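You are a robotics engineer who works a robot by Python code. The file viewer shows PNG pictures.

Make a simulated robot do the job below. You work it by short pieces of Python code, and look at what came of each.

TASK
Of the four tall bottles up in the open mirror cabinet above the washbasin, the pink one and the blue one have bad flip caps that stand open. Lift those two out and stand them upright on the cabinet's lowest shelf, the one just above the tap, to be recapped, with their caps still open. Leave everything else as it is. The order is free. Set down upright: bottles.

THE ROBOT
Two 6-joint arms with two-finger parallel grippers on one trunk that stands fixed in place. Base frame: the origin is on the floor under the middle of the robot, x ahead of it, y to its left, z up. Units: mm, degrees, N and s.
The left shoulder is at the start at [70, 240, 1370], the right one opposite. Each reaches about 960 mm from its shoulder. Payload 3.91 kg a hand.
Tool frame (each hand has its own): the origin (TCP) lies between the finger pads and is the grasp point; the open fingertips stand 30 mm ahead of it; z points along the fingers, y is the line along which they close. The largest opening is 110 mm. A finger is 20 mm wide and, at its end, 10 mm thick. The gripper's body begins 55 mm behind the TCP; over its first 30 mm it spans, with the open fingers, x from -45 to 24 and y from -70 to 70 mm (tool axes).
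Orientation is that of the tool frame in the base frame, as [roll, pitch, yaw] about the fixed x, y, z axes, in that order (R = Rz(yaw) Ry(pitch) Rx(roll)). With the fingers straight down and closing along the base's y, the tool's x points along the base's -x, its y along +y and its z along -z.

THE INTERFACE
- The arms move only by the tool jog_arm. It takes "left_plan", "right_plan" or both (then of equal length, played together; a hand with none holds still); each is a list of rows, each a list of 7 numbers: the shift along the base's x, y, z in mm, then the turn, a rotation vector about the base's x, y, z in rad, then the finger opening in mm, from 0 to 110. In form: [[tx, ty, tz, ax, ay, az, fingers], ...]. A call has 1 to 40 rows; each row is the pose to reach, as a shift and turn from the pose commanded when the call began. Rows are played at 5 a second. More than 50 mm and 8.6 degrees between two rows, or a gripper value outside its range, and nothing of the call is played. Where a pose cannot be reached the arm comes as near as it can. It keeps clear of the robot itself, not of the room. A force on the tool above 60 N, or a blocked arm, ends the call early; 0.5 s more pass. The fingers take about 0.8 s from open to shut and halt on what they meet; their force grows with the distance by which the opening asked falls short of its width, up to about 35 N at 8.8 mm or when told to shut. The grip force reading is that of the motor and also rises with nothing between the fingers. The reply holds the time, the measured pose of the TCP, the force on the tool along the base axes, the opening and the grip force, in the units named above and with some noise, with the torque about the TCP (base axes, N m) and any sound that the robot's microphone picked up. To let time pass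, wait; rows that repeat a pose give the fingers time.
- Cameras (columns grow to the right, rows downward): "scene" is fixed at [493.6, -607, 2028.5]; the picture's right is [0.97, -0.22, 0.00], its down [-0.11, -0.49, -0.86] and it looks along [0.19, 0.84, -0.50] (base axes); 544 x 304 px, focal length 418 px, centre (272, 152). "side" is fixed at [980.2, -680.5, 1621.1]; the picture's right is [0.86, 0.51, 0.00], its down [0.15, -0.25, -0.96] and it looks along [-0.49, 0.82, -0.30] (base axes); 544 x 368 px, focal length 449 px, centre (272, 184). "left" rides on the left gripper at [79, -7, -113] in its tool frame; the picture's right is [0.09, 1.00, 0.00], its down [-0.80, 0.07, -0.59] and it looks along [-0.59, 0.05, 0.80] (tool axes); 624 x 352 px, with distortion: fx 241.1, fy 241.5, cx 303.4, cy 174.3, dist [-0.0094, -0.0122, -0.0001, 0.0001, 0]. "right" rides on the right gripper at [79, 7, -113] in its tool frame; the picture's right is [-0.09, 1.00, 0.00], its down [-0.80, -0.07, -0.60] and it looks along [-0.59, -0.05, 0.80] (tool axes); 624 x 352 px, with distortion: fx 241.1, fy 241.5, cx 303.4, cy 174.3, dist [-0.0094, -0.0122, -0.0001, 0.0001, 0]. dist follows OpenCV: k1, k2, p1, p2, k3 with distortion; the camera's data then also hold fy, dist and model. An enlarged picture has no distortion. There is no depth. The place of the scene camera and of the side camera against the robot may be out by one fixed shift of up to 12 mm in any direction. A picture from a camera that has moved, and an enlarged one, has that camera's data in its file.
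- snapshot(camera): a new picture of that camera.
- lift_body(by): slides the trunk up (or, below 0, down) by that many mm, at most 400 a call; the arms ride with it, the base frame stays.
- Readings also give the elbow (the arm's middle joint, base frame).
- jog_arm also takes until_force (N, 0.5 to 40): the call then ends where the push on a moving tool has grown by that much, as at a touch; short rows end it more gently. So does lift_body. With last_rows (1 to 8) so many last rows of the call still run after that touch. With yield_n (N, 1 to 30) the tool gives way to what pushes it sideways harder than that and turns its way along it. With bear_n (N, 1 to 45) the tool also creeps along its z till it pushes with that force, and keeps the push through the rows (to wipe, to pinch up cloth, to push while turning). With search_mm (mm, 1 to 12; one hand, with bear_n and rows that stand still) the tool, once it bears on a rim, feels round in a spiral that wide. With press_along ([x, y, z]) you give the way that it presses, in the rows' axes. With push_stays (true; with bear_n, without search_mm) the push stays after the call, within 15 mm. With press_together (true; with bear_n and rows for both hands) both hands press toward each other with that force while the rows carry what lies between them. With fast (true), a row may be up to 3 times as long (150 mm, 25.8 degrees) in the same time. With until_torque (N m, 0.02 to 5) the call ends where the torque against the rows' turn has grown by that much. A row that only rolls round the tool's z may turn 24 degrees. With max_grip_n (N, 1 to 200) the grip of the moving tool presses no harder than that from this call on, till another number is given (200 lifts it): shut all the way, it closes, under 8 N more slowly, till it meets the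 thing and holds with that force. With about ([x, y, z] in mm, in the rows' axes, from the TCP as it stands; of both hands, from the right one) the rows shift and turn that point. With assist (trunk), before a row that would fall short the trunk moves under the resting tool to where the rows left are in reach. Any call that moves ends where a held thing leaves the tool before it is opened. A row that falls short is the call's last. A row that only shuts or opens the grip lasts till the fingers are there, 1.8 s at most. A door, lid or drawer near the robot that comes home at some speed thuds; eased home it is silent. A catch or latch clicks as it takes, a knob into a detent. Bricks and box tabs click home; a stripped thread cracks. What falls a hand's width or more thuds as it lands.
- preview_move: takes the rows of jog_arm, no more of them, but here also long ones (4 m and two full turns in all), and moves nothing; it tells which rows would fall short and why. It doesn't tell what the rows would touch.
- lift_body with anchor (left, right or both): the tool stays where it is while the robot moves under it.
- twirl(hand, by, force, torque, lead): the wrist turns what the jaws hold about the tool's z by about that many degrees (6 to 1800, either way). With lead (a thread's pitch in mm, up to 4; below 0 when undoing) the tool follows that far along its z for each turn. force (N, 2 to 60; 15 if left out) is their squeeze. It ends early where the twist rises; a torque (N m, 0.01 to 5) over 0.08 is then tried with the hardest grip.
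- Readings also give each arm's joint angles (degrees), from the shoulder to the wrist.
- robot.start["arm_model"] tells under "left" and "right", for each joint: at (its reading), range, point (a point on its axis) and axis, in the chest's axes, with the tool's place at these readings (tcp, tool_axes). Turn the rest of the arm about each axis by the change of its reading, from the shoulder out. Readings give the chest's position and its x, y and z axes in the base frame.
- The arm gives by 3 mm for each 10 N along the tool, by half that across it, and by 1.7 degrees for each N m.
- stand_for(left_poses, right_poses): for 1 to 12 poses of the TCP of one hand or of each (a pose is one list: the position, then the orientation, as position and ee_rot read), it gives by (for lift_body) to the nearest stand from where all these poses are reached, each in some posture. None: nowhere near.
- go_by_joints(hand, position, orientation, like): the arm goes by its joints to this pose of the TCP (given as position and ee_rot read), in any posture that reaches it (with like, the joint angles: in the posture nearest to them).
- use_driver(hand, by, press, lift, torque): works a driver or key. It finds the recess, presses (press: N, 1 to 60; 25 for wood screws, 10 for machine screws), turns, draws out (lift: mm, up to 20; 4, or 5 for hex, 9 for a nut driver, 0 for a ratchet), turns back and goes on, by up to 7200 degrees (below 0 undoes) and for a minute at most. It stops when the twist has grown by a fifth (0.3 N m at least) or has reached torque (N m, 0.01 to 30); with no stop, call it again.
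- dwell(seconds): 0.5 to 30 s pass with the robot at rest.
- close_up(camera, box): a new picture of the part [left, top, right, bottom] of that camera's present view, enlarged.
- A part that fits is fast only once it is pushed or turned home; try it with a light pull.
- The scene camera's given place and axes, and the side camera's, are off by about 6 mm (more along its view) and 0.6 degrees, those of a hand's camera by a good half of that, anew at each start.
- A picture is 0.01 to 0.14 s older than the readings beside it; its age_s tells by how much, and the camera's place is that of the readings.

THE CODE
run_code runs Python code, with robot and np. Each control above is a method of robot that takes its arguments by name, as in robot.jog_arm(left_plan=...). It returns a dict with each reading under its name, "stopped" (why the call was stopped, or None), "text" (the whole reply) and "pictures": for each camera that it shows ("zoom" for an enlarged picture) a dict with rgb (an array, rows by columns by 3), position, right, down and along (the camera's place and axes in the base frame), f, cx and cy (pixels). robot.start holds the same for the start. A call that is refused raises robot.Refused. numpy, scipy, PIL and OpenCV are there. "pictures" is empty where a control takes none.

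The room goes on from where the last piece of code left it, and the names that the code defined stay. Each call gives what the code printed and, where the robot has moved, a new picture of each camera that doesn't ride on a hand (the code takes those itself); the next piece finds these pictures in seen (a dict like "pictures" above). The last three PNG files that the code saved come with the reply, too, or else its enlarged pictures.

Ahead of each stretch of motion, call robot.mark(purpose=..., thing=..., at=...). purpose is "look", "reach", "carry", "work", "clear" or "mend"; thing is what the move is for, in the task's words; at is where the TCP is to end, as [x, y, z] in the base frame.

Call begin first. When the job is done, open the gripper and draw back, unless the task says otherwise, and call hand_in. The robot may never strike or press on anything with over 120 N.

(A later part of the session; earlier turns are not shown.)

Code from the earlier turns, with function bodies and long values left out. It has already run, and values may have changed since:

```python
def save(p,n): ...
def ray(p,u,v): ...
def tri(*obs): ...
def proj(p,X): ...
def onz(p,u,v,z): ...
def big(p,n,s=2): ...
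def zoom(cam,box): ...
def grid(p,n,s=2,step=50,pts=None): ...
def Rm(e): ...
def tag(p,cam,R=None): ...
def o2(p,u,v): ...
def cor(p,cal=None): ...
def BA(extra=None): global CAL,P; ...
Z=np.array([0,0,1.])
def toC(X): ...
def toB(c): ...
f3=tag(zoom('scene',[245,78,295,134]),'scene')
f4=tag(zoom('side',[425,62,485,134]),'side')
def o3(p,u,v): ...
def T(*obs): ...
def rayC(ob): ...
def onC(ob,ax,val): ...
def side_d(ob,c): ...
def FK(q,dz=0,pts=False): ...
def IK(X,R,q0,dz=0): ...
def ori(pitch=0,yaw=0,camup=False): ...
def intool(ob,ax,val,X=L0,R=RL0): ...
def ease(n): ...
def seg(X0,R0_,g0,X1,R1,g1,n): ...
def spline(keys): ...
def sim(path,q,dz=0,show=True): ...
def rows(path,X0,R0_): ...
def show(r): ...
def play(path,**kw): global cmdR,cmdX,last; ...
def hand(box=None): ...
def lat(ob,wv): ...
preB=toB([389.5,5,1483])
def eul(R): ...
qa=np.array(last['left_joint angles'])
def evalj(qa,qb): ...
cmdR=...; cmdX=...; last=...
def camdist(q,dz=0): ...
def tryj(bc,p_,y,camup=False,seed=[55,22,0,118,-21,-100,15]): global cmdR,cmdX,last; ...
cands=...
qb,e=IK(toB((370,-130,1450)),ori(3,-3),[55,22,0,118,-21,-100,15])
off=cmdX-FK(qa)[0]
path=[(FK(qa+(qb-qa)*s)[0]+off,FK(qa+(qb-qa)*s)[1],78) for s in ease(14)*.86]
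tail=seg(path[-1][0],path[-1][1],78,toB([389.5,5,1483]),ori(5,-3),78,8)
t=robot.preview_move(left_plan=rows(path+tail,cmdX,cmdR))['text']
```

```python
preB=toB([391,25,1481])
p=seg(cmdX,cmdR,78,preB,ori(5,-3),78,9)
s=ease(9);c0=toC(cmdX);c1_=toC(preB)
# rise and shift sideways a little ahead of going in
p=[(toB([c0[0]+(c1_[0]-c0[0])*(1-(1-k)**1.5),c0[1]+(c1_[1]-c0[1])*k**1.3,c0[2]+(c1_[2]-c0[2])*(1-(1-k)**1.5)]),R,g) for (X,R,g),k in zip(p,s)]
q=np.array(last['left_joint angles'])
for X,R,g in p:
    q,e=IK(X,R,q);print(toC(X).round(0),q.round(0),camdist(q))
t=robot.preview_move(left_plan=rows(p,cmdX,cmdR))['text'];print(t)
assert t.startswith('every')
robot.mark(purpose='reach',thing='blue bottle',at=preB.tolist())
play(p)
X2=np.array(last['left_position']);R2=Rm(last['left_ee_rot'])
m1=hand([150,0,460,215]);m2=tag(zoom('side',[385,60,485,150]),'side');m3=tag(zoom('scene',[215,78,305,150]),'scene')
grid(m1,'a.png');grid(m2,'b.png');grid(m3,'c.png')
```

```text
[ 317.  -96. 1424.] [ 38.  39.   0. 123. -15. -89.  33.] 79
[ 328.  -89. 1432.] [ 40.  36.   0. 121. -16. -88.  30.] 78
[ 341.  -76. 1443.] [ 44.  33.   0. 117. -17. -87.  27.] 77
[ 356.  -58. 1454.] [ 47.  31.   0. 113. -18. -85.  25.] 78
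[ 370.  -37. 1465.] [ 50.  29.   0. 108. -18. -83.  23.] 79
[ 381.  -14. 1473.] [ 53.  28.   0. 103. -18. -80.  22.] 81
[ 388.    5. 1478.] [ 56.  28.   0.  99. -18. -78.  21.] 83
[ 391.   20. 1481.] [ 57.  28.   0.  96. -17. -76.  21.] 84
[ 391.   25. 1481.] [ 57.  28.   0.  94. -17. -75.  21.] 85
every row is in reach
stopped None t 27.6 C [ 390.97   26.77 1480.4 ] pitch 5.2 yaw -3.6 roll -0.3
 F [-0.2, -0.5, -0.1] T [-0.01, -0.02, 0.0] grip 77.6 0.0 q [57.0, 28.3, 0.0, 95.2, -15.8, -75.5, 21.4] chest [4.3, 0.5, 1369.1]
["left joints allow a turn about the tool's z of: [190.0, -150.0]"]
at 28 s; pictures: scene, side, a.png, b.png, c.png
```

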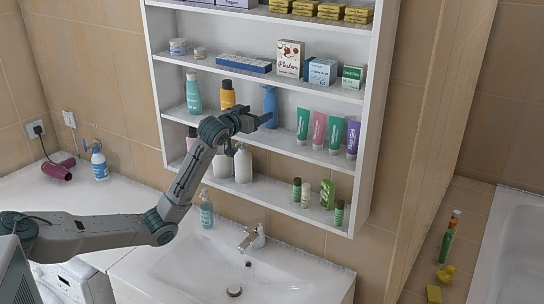

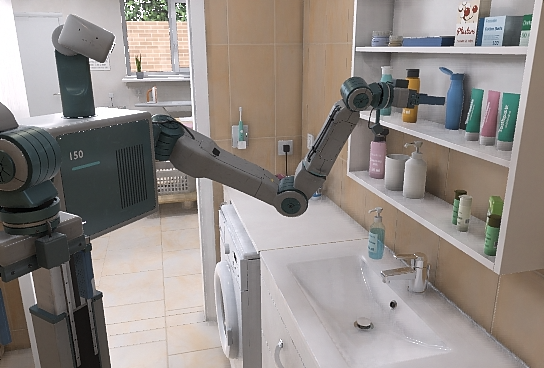

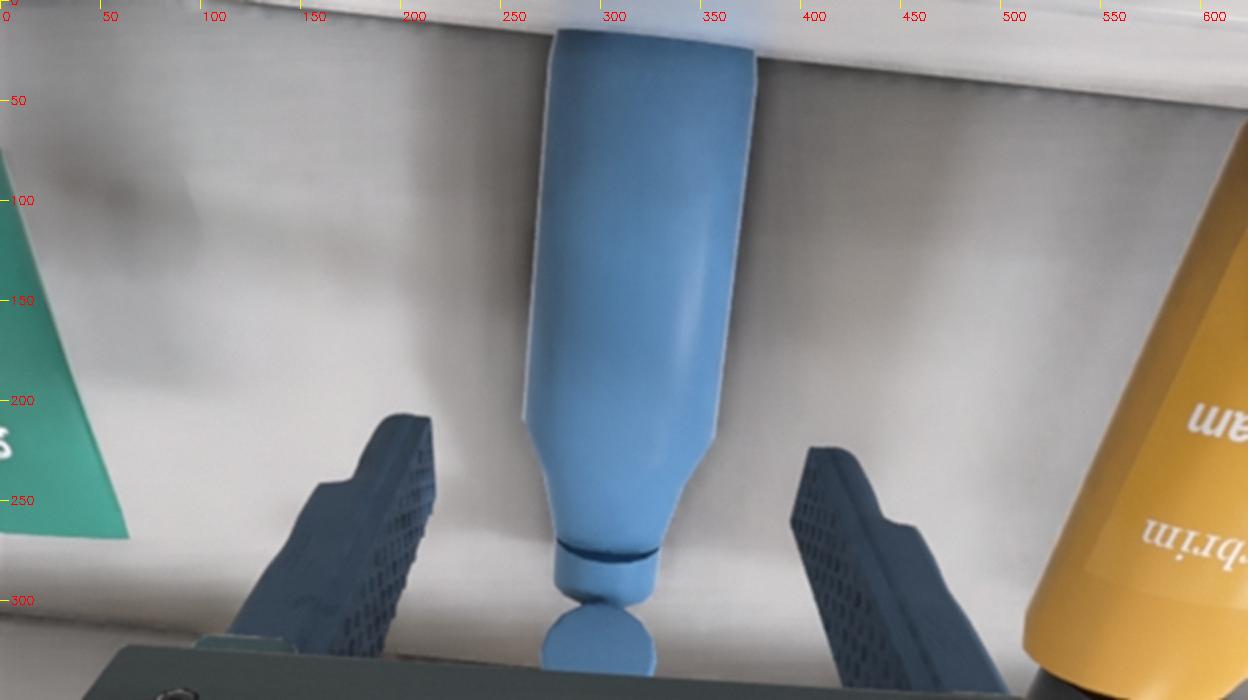

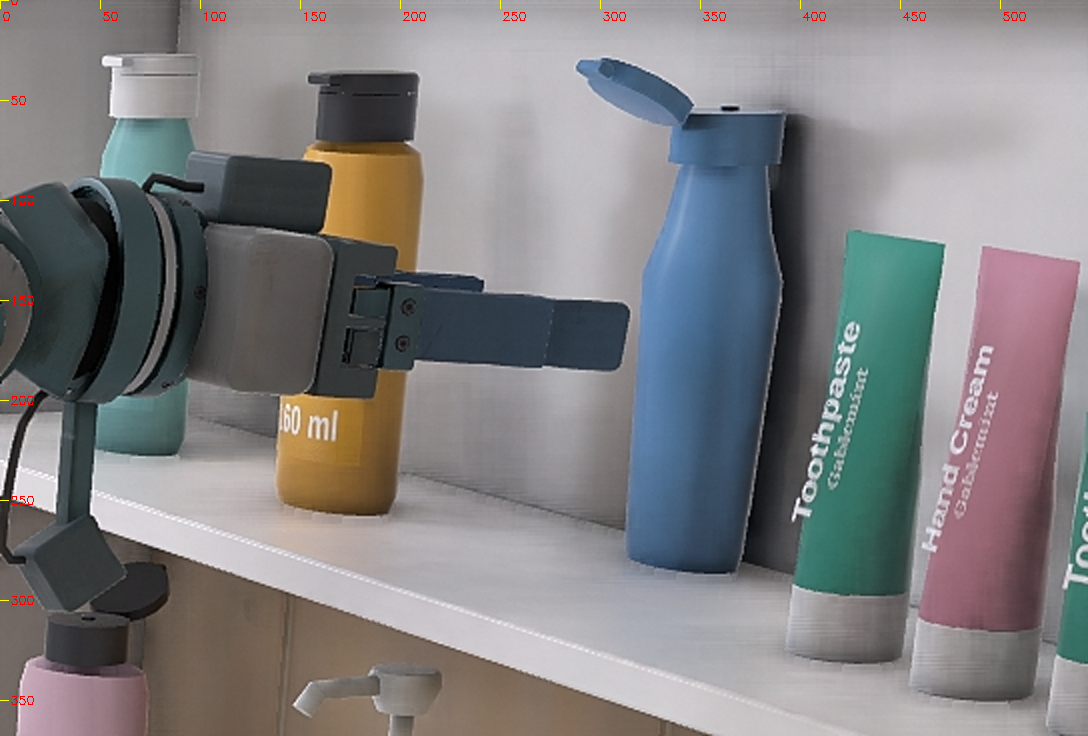

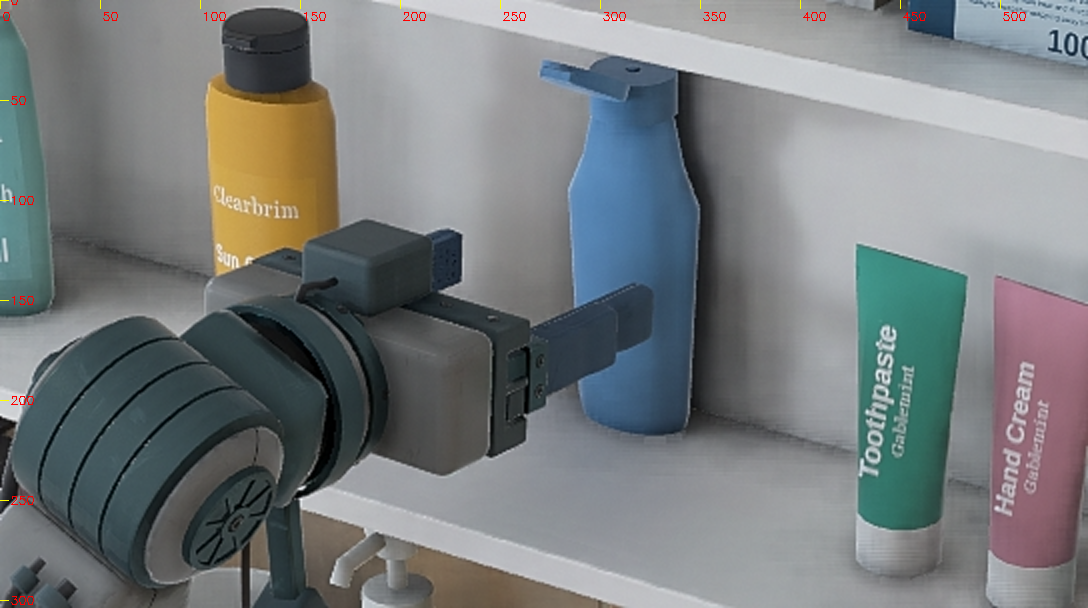

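```python
X1,R1=X2,R2
print('blue R',lat(o2(m1,523,418),114));print('blue L',lat(o2(m1,715,436),114))
print('lower',lat(o2(m1,527,360),114),lat(o2(m1,722,378),114))
print('shoulder L tri',T(o2(m1,715,436),o2(m3,568,188)),'R',T(o2(m1,523,418),o2(m3,699,207)))
print('cap bottom centre',T(o2(m1,607,548),o2(m2,725,164)))
tipm=T(o2(m2,628,337),o2(m3,653,313));print('tip by cams',tipm,'by arm',toC(X2+R2@np.array([0,-47,30])))
print('nozzle',T(o2(m2,730,107),o2(m3,633,68)))
for zz in (1394.5,1396):print('back panel',zz,onC(o3(f3,500,667),2,zz),onC(o3(f4,500,922),2,zz),onC(o2(m3,780,436),2,zz),onC(o2(m2,770,570),2,zz))
print('back line hand',onC(o2(m1,850,67),1,130),onC(o2(m1,450,23),1,130))
print('toothpaste corner',T(o3(f3,1256,471),o3(f4,1079,401)),T(o2(m1,129,538),o3(f4,1079,401)))
```

```text
blue R (array([ 422.8,  114. , 1489.6]), array([-17.1, -26.4,  87.9]))
blue L (array([ 367.1,  114. , 1488.8]), array([-16.2,  29.3,  84.4]))
lower (array([ 422.2,  114. , 1472.6]), array([ -0.1, -25.6,  89.4])) (array([ 367.8,  114. , 1471.7]), array([ 0.8, 28.7, 86. ]))
shoulder L tri (array([ 366.89,  112.82, 1488.54]), [0.3, 0.3]) R (array([ 423.12,  117.8 , 1491.29]), [0.4, 0.4])
cap bottom centre (array([ 395.74,  114.08, 1527.61]), [2.0, 2.0])
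tip by cams (array([ 441.97,   53.29, 1477.51]), [0.4, 0.4]) by arm [ 439.77   53.62 1477.92]
nozzle (array([ 395.33,  114.91, 1543.49]), [0.5, 0.5])
back panel 1394.5 [ 299.01  136.92 1394.5 ] [ 276.12  141.81 1394.5 ] [ 451.68  133.56 1394.5 ] [ 408.49  141.03 1394.5 ]
back panel 1396 [ 300.82  134.32 1396.  ] [ 284.13  136.32 1396.  ] [ 453.13  130.96 1396.  ] [ 415.6   135.55 1396.  ]
back line hand [ 347.48  130.   1396.53] [ 446.    130.   1396.56]
toothpaste corner (array([ 516.88,   69.53, 1516.14]), [0.3, 0.3]) (array([ 517.08,   69.65, 1516.41]), [0.0, 0.0])
at 28 s; pictures: none, as the robot has not moved
```

```python
cmdX=X2.copy();cmdR=R2.copy()
gb=toB([394.2,95.5,1476])
robot.mark(purpose='reach',thing='blue bottle',at=gb.tolist())
play([(X,R,68) for X,R,g in seg(cmdX,cmdR,68,gb,ori(5,-2),68,7)])
X1=np.array(last['left_position']);R1=Rm(last['left_ee_rot'])
m1=hand([150,0,460,215]);m2=tag(zoom('side',[385,60,485,150]),'side');m3=tag(zoom('scene',[215,78,305,150]),'scene')
grid(m1,'a.png');grid(m2,'b.png');grid(m3,'c.png')
```

```text
stopped None t 29.5 C [ 394.09   94.93 1475.8 ] pitch 5.0 yaw -1.6 roll 0.1
 F [-1.1, -0.4, -0.4] T [-0.01, 0.02, -0.03] grip 68.9 0.1 q [62.0, 28.1, 0.0, 80.5, -18.3, -65.6, 22.7] chest [4.4, 0.5, 1369.1]
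["left joints allow a turn about the tool's z of: [190.0, -150.0]"]
at 29 s; pictures: scene, side, a.png, b.png, c.png
```

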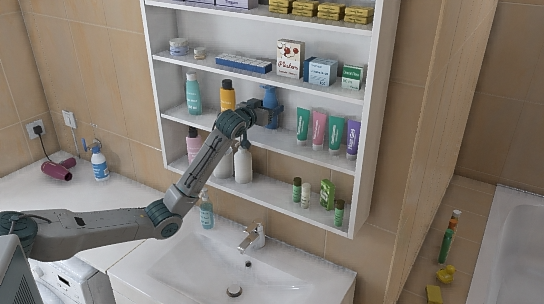

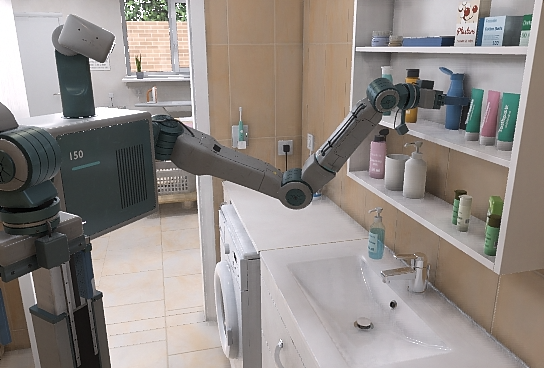

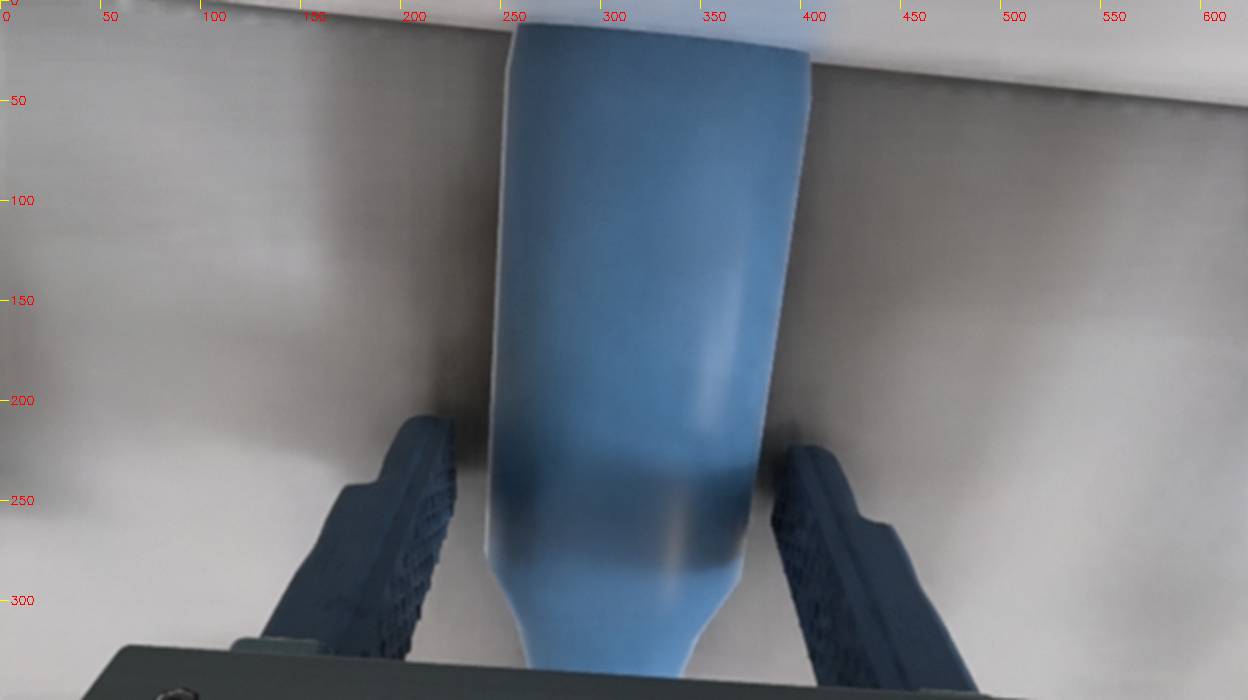

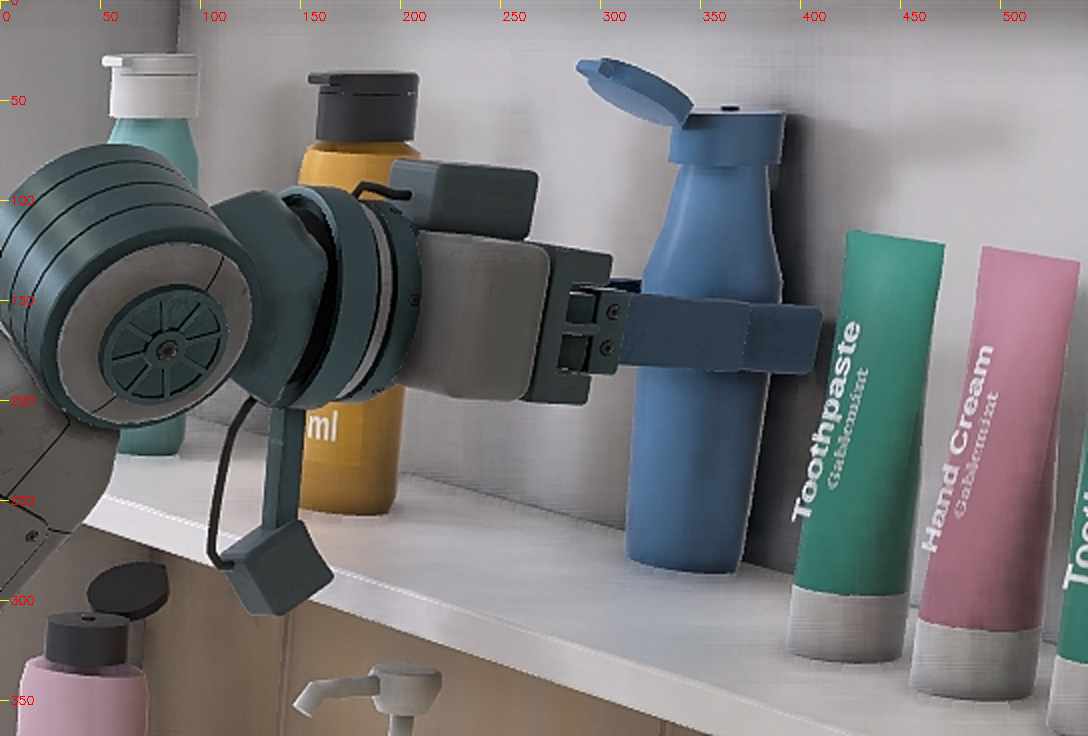

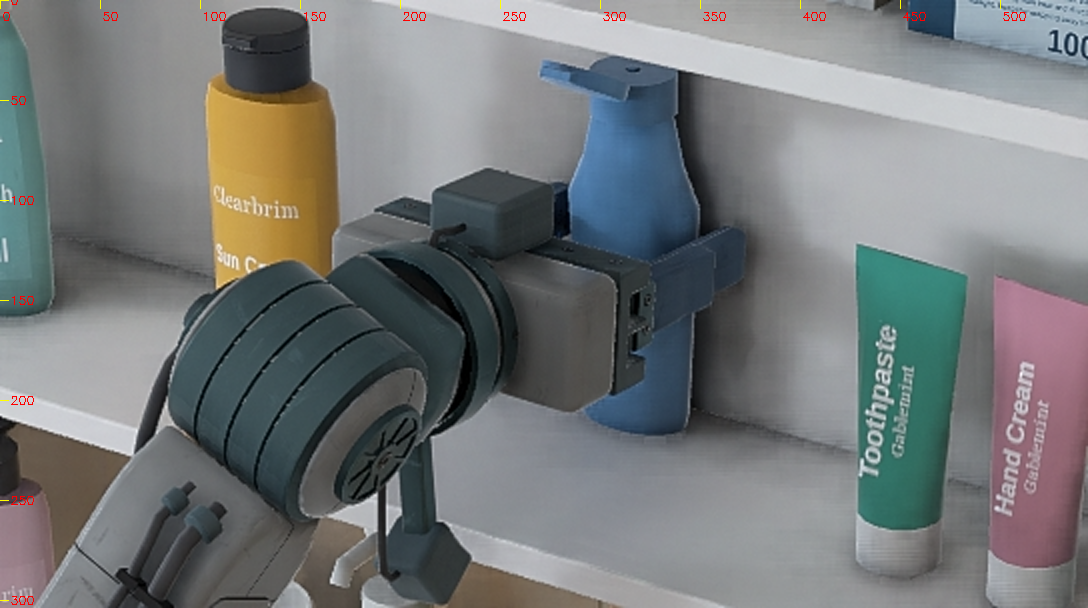

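```python
play([(cmdX,cmdR,0)],max_grip_n=8)
zg=last['left_position'][2]
m0=hand([150,0,460,215]);grid(m0,'a.png')
assert 50<last['left_grip_width']<59
c0=toC(cmdX)
robot.mark(purpose='carry',thing='blue bottle',at=toB([427,48,zg-219.5]).tolist())
play(spline([(0,*c0,5,-2,0),(2,c0[0],c0[1]-7,c0[2]+11,5,-2,0)]))
m1=hand([150,0,460,215]);m2=tag(zoom('side',[385,60,485,150]),'side')
grid(m1,'b.png');grid(m2,'c.png')
c0=toC(cmdX)
keys=[(0,*c0,5,-2,0),(4,393,10,1490,5,-2,0),(7,396,-58,1478,5,-2,0),(10,408,-74,1385,5,-1,0),(13,421,-64,1292,5,0,0),(16,426,-10,1275,5,0,0),(19,427,43,1271,5,0,0),(21,427,48,1262,5,0,0)]
pc=spline(keys);q=np.array(last['left_joint angles'])
for X,R,g in pc:
    q,e=IK(X,R,q);print(toC(X).round(0),q.round(0),round(e,1),camdist(q),toC(FK(q,pts=True)[2][3]).round(0))
print(robot.preview_move(left_plan=rows(pc,cmdX,cmdR))['text'])
```

```text
stopped None t 31.6 C [ 393.45   94.3  1474.2 ] pitch 4.8 yaw -1.6 roll 0.2
 F [-0.1, -0.4, 0.3] T [-0.06, -0.01, 0.0] grip 54.6 10.0 q [61.8, 28.2, 0.0, 80.6, -18.3, -65.3, 22.8] chest [4.3, 0.6, 1369.1]
["left joints allow a turn about the tool's z of: [190.0, -150.0]"]
stopped None t 32.6 C [ 393.87   88.92 1485.6 ] pitch 4.9 yaw -1.7 roll 0.2
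 F [0.3, -0.5, -1.4] T [0.0, 0.06, 0.04] grip 54.6 10.0 q [62.7, 27.9, 0.0, 81.5, -18.2, -67.0, 21.8] chest [4.7, 0.7, 1369.1]
["left joints allow a turn about the tool's z of: [190.0, -150.0]"]
[ 394.   80. 1487.] [ 62.  28.   0.  82. -18. -68.  22.] 0.0 91 [ 255. -285. 1218.]
[ 394.   60. 1488.] [ 61.  27.   0.  87. -18. -71.  21.] 0.0 89 [ 254. -288. 1210.]
[ 393.   34. 1490.] [ 59.  27.   0.  92. -19. -74.  21.] 0.0 86 [ 254. -292. 1200.]
[ 393.   10. 1490.] [ 58.  26.   0.  96. -19. -78.  20.] 0.0 82 [ 256. -297. 1192.]
[ 393.  -15. 1488.] [ 57.  25.   0. 101. -20. -81.  20.] 0.0 79 [ 259. -303. 1183.]
[ 395.  -41. 1484.] [ 55.  24.   0. 105. -21. -84.  19.] 0.0 75 [ 264. -310. 1172.]
[ 396.  -58. 1478.] [ 54.  23.   0. 108. -23. -86.  18.] 0.0 73 [ 268. -317. 1162.]
[ 399.  -66. 1458.] [ 51.  22.   0. 110. -24. -85.  19.] 0.0 74 [ 265. -327. 1145.]
[ 403.  -72. 1421.] [ 46.  21.   0. 112. -26. -83.  22.] 0.0 78 [ 256. -345. 1118.]
[ 408.  -74. 1385.] [ 41.  20.   0. 112. -28. -81.  25.] 0.0 82 [ 247. -364. 1093.]
[ 413.  -73. 1349.] [ 37.  19.   0. 112. -31. -77.  28.] 0.0 86 [ 238. -382. 1073.]
[ 417.  -69. 1313.] [ 34.  18.   0. 110. -33. -74.  31.] 0.0 90 [ 229. -399. 1056.]
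[ 421.  -64. 1292.] [ 32.  18.   0. 108. -35. -71.  34.] 0.0 93 [ 225. -408. 1048.]
[ 423.  -51. 1284.] [ 32.  18.   0. 106. -35. -69.  35.] 0.0 95 [ 223. -405. 1050.]
[ 425.  -31. 1278.] [ 33.  19.   0. 102. -34. -67.  37.] 0.0 96 [ 221. -397. 1056.]
[ 426.  -10. 1275.] [ 34.  20.   0.  98. -34. -65.  38.] 0.0 98 [ 220. -388. 1063.]
[ 427.   11. 1273.] [ 36.  21.   0.  95. -33. -63.  39.] 0.0 99 [ 221. -379. 1072.]
[ 427.   31. 1273.] [ 38.  22.   0.  91. -33. -60.  40.] 0.0 100 [ 222. -370. 1081.]
[ 427.   43. 1271.] [ 39.  22.   0.  88. -33. -59.  41.] 0.0 100 [ 223. -365. 1086.]
[ 427.   47. 1266.] [ 38.  22.   0.  88. -33. -58.  41.] 0.0 100 [ 223. -365. 1085.]
[ 427.   48. 1262.] [ 38.  22.   0.  87. -33. -58.  42.] 0.0 101 [ 222. -366. 1085.]
every row is in reach
at 33 s; pictures: scene, side, a.png, b.png, c.png
```

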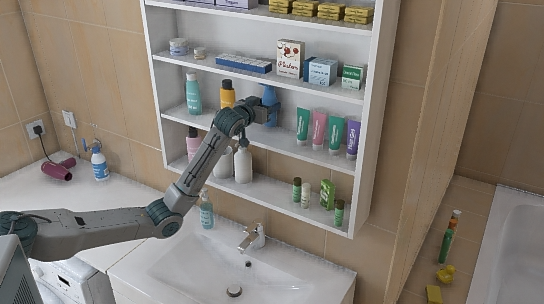

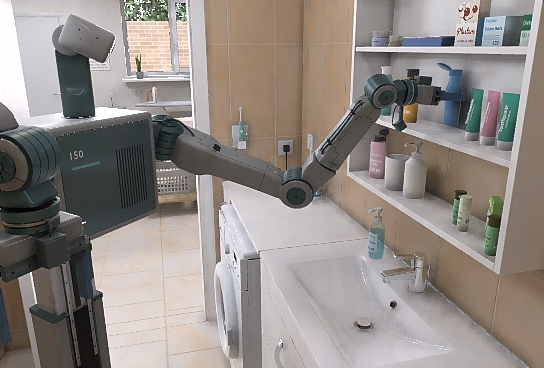

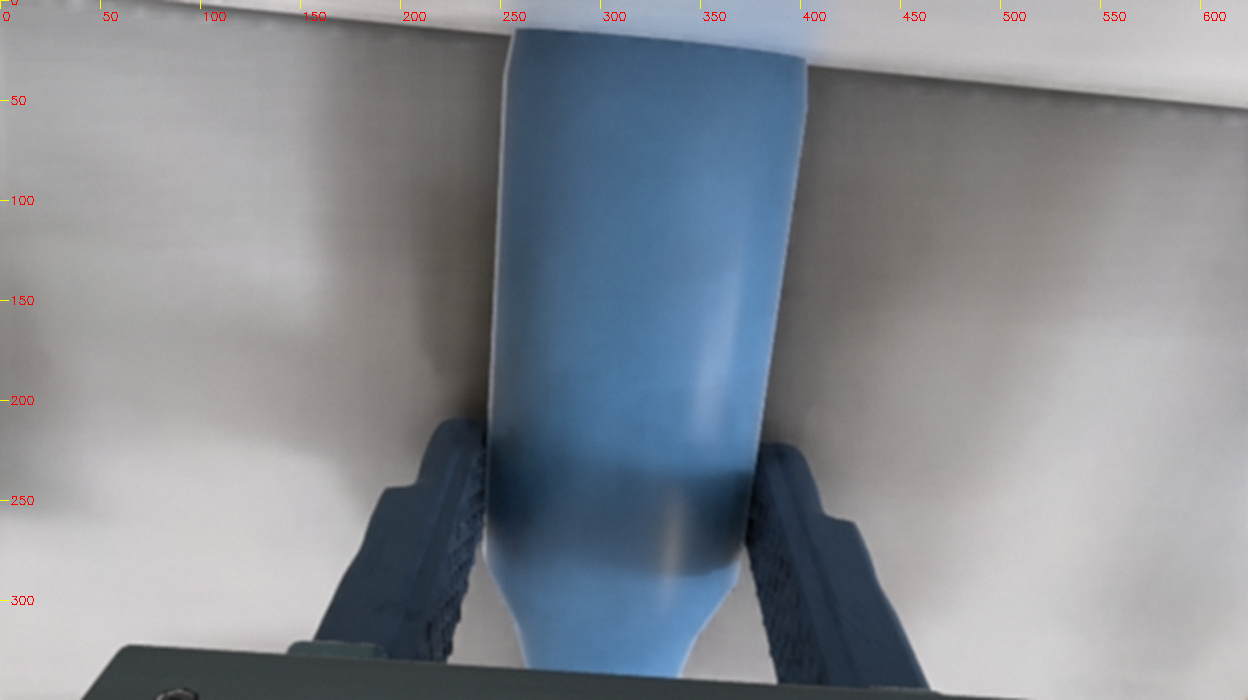

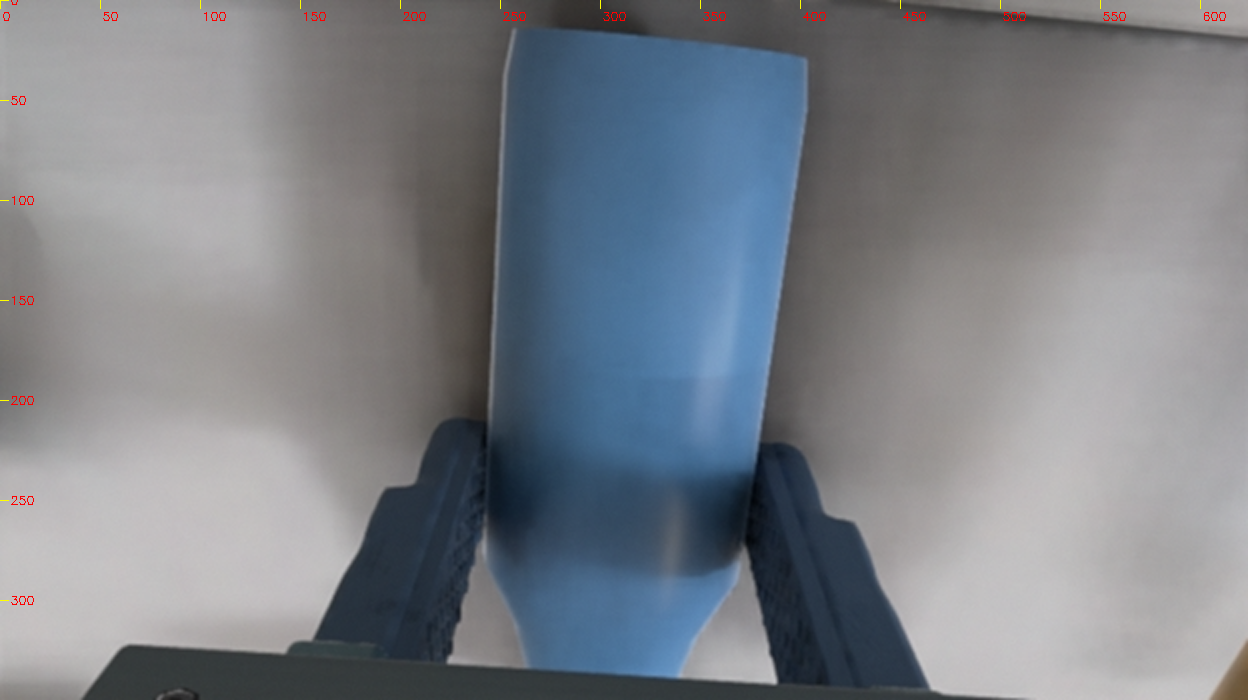

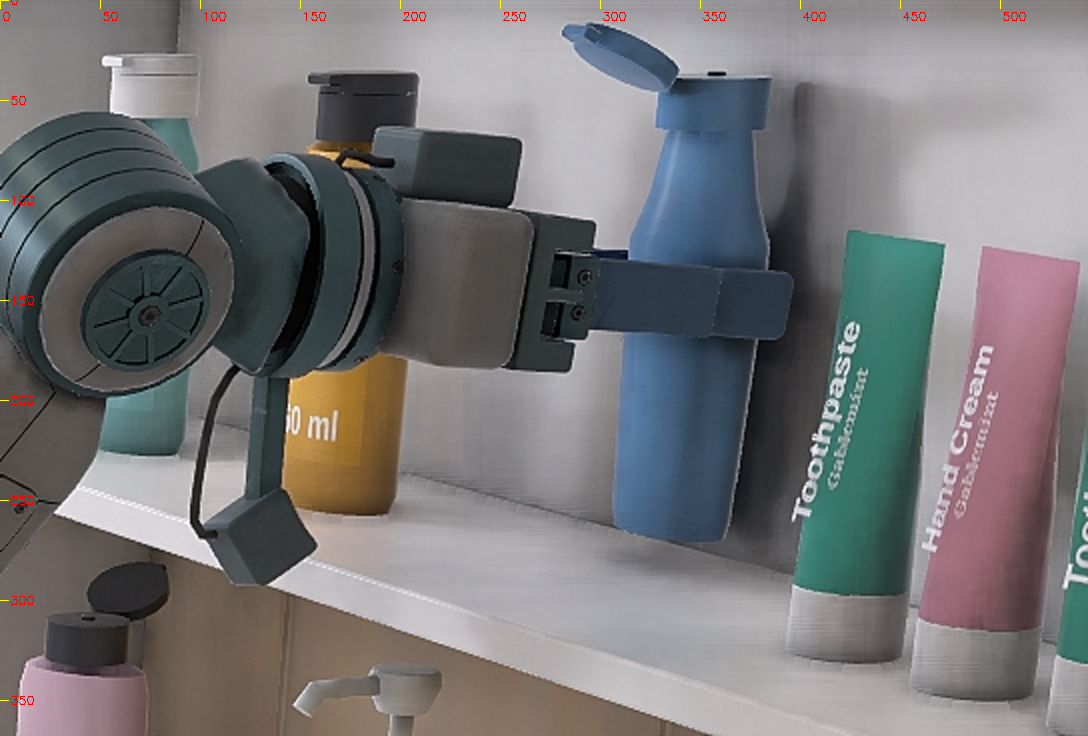

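```python
play(pc)
m1=hand([150,0,460,215]);grid(m1,'a.png')
if not last['stopped'] and 52<last['left_grip_width']<57:
    play([(cmdX-Z*1.3*i,cmdR,0) for i in range(1,9)],until_force=3)
m1=hand([150,0,460,215]);m2=tag(zoom('side',[385,130,500,245]),'side')
grid(m1,'b.png');grid(m2,'c.png')
```

```text
stopped None t 37.1 C [ 425.31   46.71 1262.2 ] pitch 5.0 yaw -0.1 roll 0.3
 F [-0.4, 0.5, -1.7] T [-0.03, 0.01, 0.01] grip 54.6 9.9 q [37.8, 22.7, 0.0, 88.2, -32.5, -58.2, 41.3] chest [4.5, 0.7, 1369.1]
["left joints allow a turn about the tool's z of: [210.0, -130.0]"]
stopped stopped in row 6 (left hand): the force on the tool changed by as much as was asked; the commanded pose now lies on the row's line, as far along as the tool got t 38.8 C [ 425.88   48.12 1257.  ] pitch 4.9 yaw 0.5 roll -0.1
 F [0.3, 0.8, 0.2] T [-0.01, 0.09, -0.04] grip 55.1 9.8 q [37.6, 22.4, 0.0, 87.8, -33.7, -58.0, 42.4] chest [4.5, 0.6, 1369.1]
["left joints allow a turn about the tool's z of: [210.0, -130.0]", "stopped in row 6 (left hand): the force on the tool changed by as much as was asked; the commanded pose now lies on the row's line, as far along as the tool got"]
at 39 s; pictures: scene, side, a.png, b.png, c.png
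```

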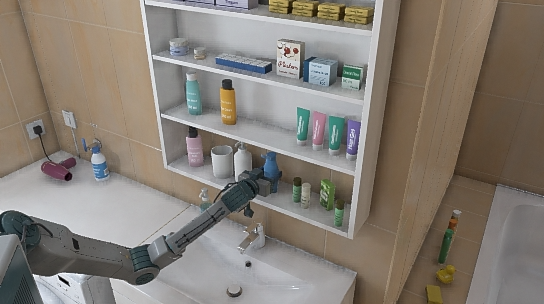

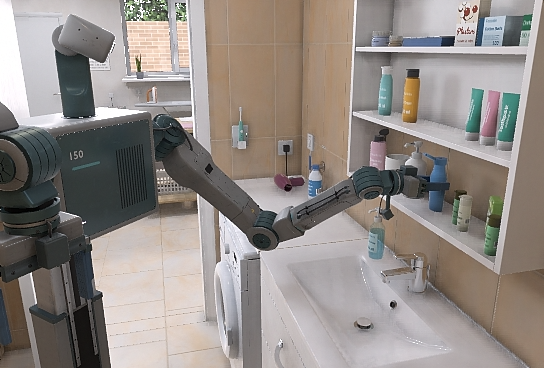

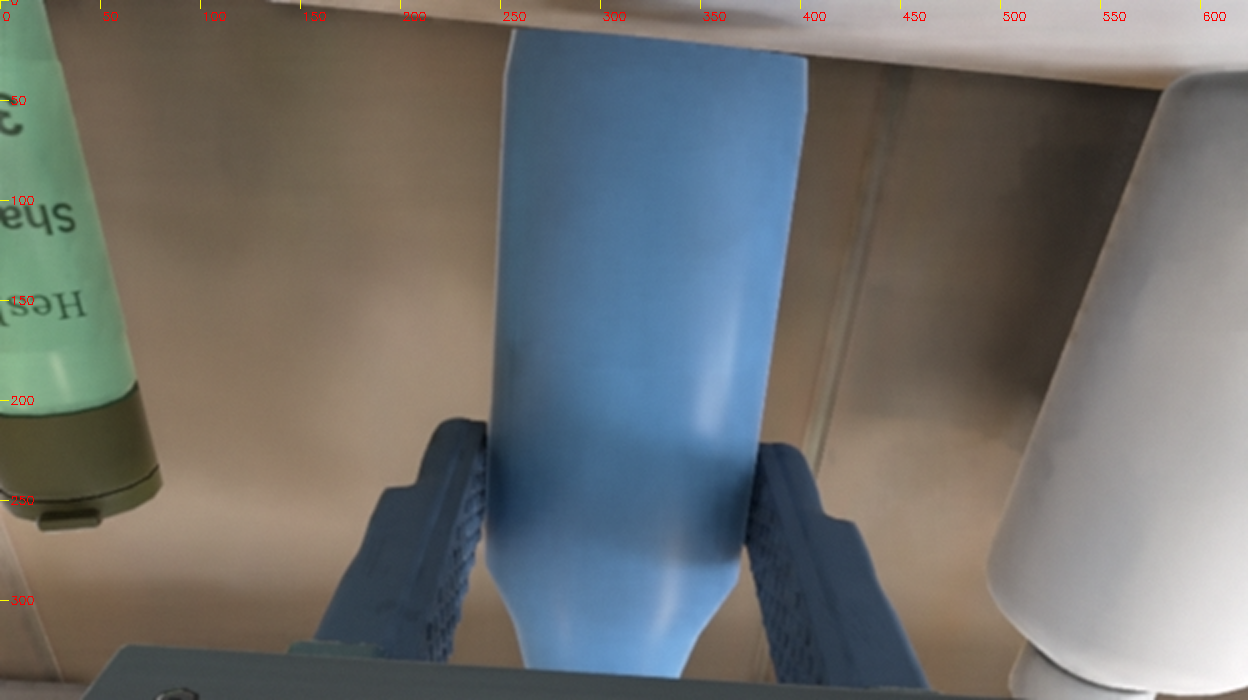

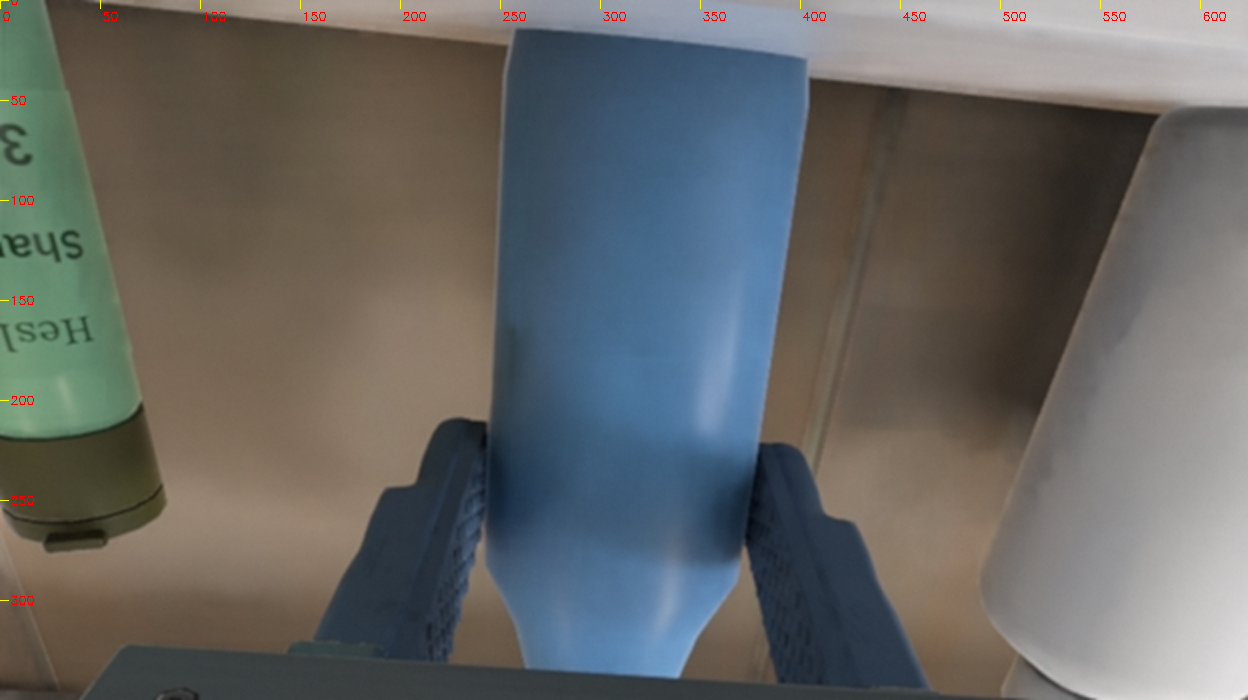

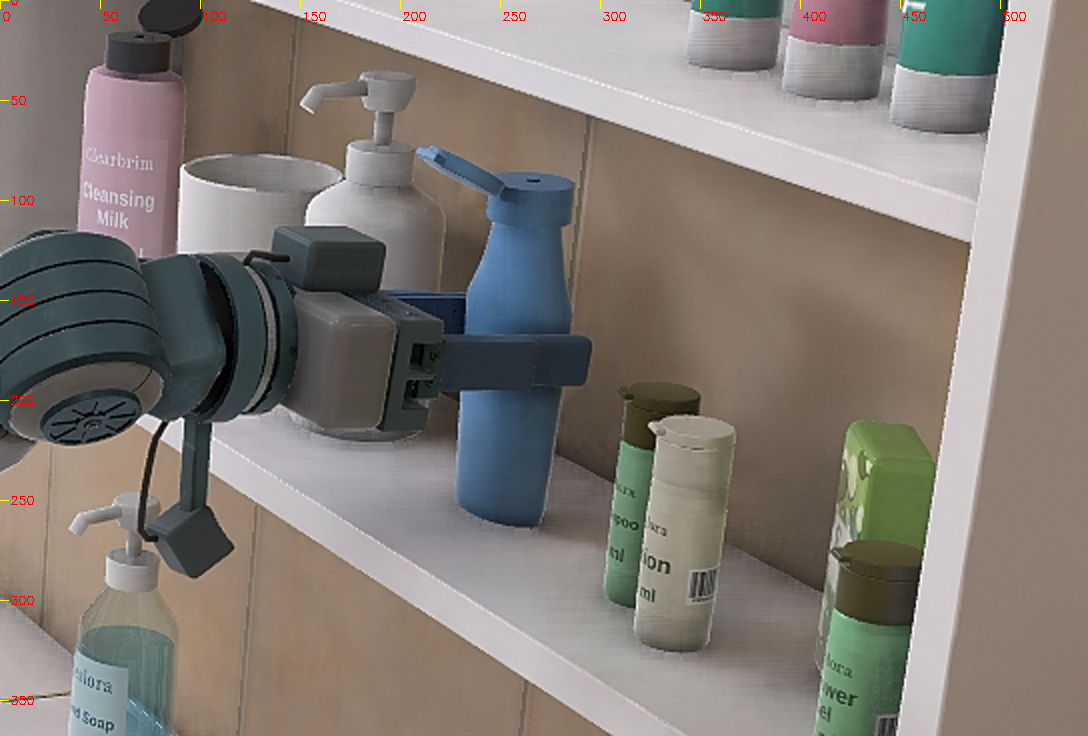

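```python
c0=toC(cmdX);endp=toB([c0[0]+1,-100,c0[2]+8])
robot.mark(purpose='clear',thing='blue bottle',at=endp.tolist())
play([(cmdX,cmdR,80)])
assert last['left_grip_width']>72
p=seg(cmdX,cmdR,80,endp,cmdR,80,8)
t=robot.preview_move(left_plan=rows(p,cmdX,cmdR))['text'];print(t)
assert t.startswith('every')
play(p)
n1=tag(zoom('scene',[145,25,385,245]),'scene');n2=tag(zoom('side',[340,50,544,280]),'side');n3=tag(zoom('scene',[165,115,315,210]),'scene')
grid(n1,'a.png');grid(n2,'b.png');grid(n3,'c.png')
```

```text
stopped None t 39.8 C [ 426.79   47.34 1256.1 ] pitch 4.8 yaw 0.4 roll -0.0
 F [1.0, 0.6, -0.3] T [0.0, -0.01, -0.02] grip 79.5 0.1 q [37.6, 22.4, 0.0, 87.8, -33.7, -58.0, 42.3] chest [4.2, 0.3, 1369.2]
["left joints allow a turn about the tool's z of: [210.0, -130.0]"]
every row is in reach
stopped None t 42.5 C [ 428.36 -101.79 1264.1 ] pitch 4.9 yaw 0.4 roll 0.0
 F [-0.9, 0.4, 0.8] T [-0.01, -0.01, -0.01] grip 79.5 0.0 q [26.9, 12.7, 0.0, 113.0, -40.0, -70.9, 33.7] chest [3.3, -2.3, 1369.8]
["left joints allow a turn about the tool's z of: [200.0, -130.0]"]
at 42 s; pictures: scene, side, a.png, b.png, c.png
```

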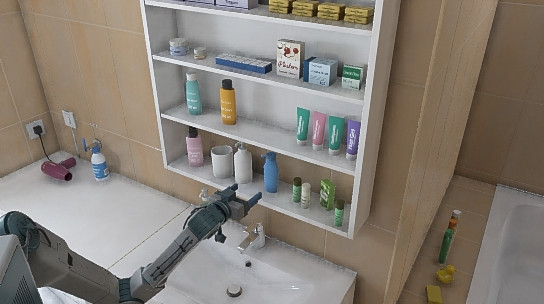

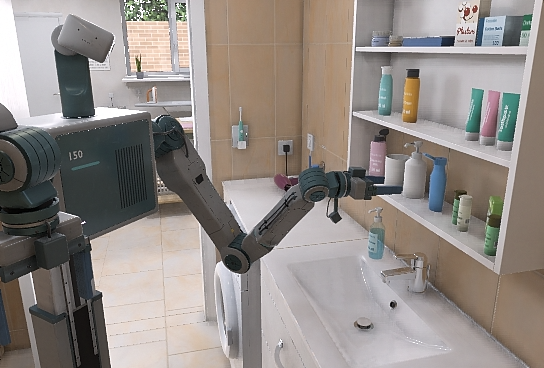

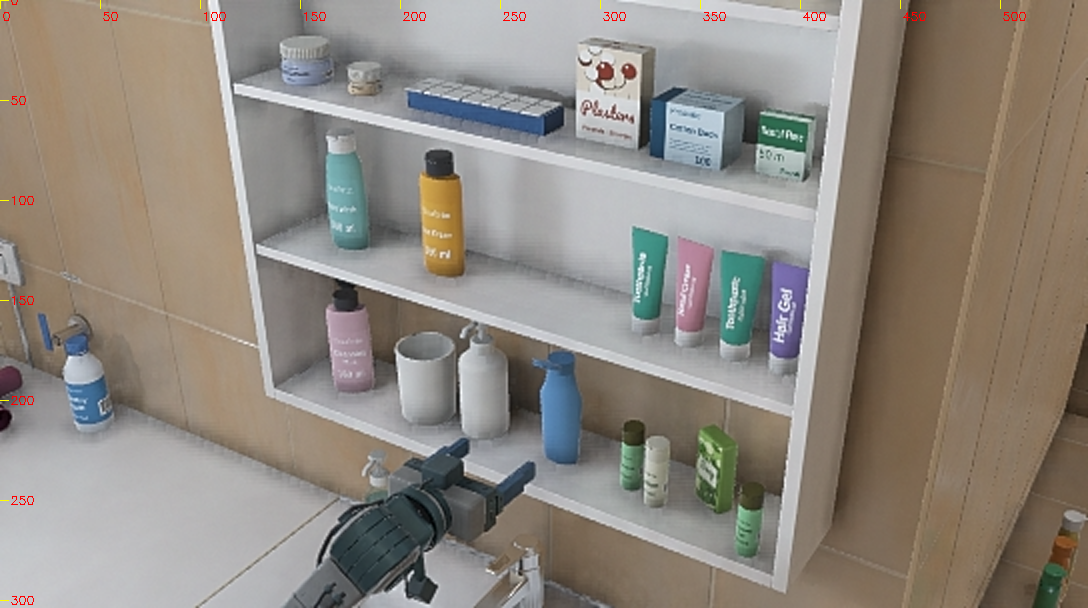

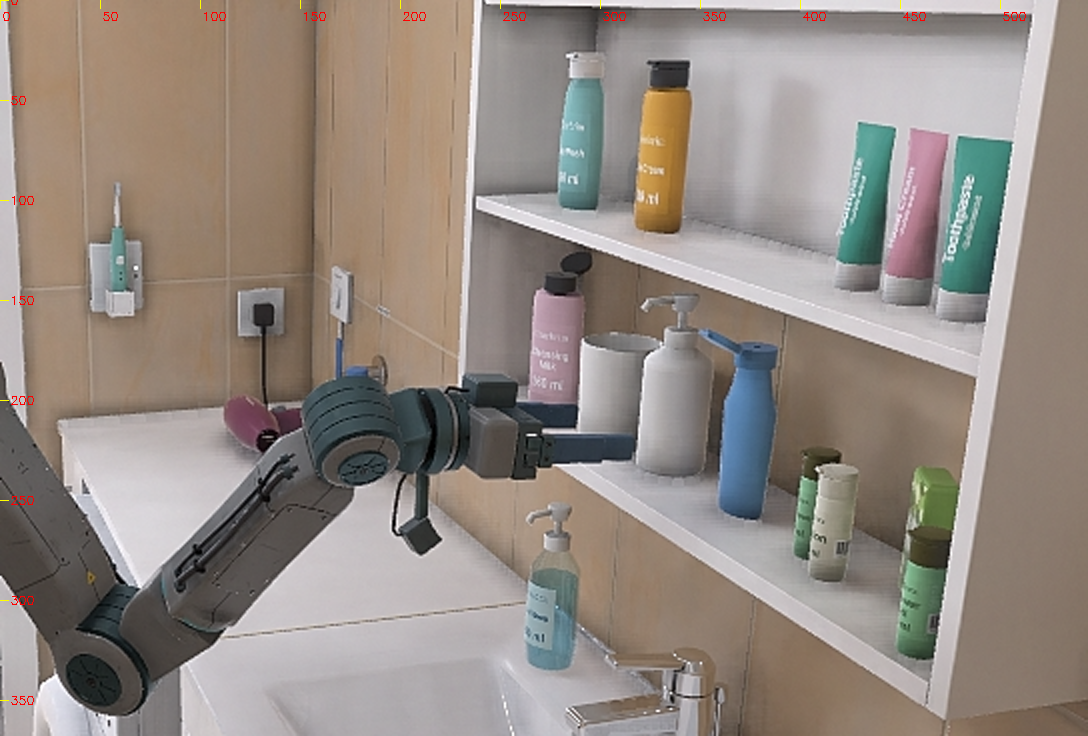

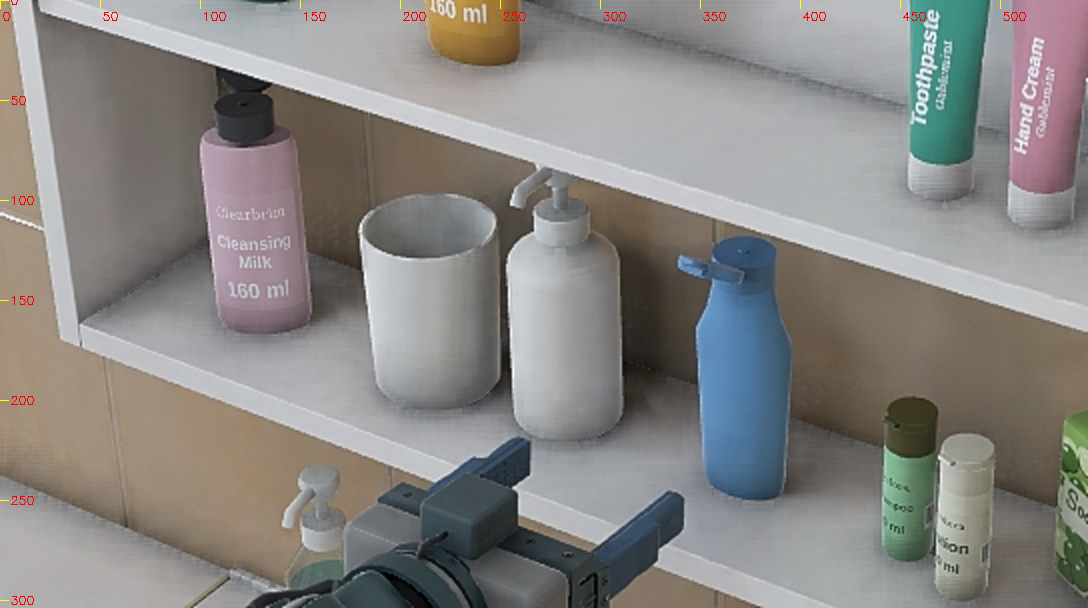

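Request:
hand_in()

```text
Handed in.
```

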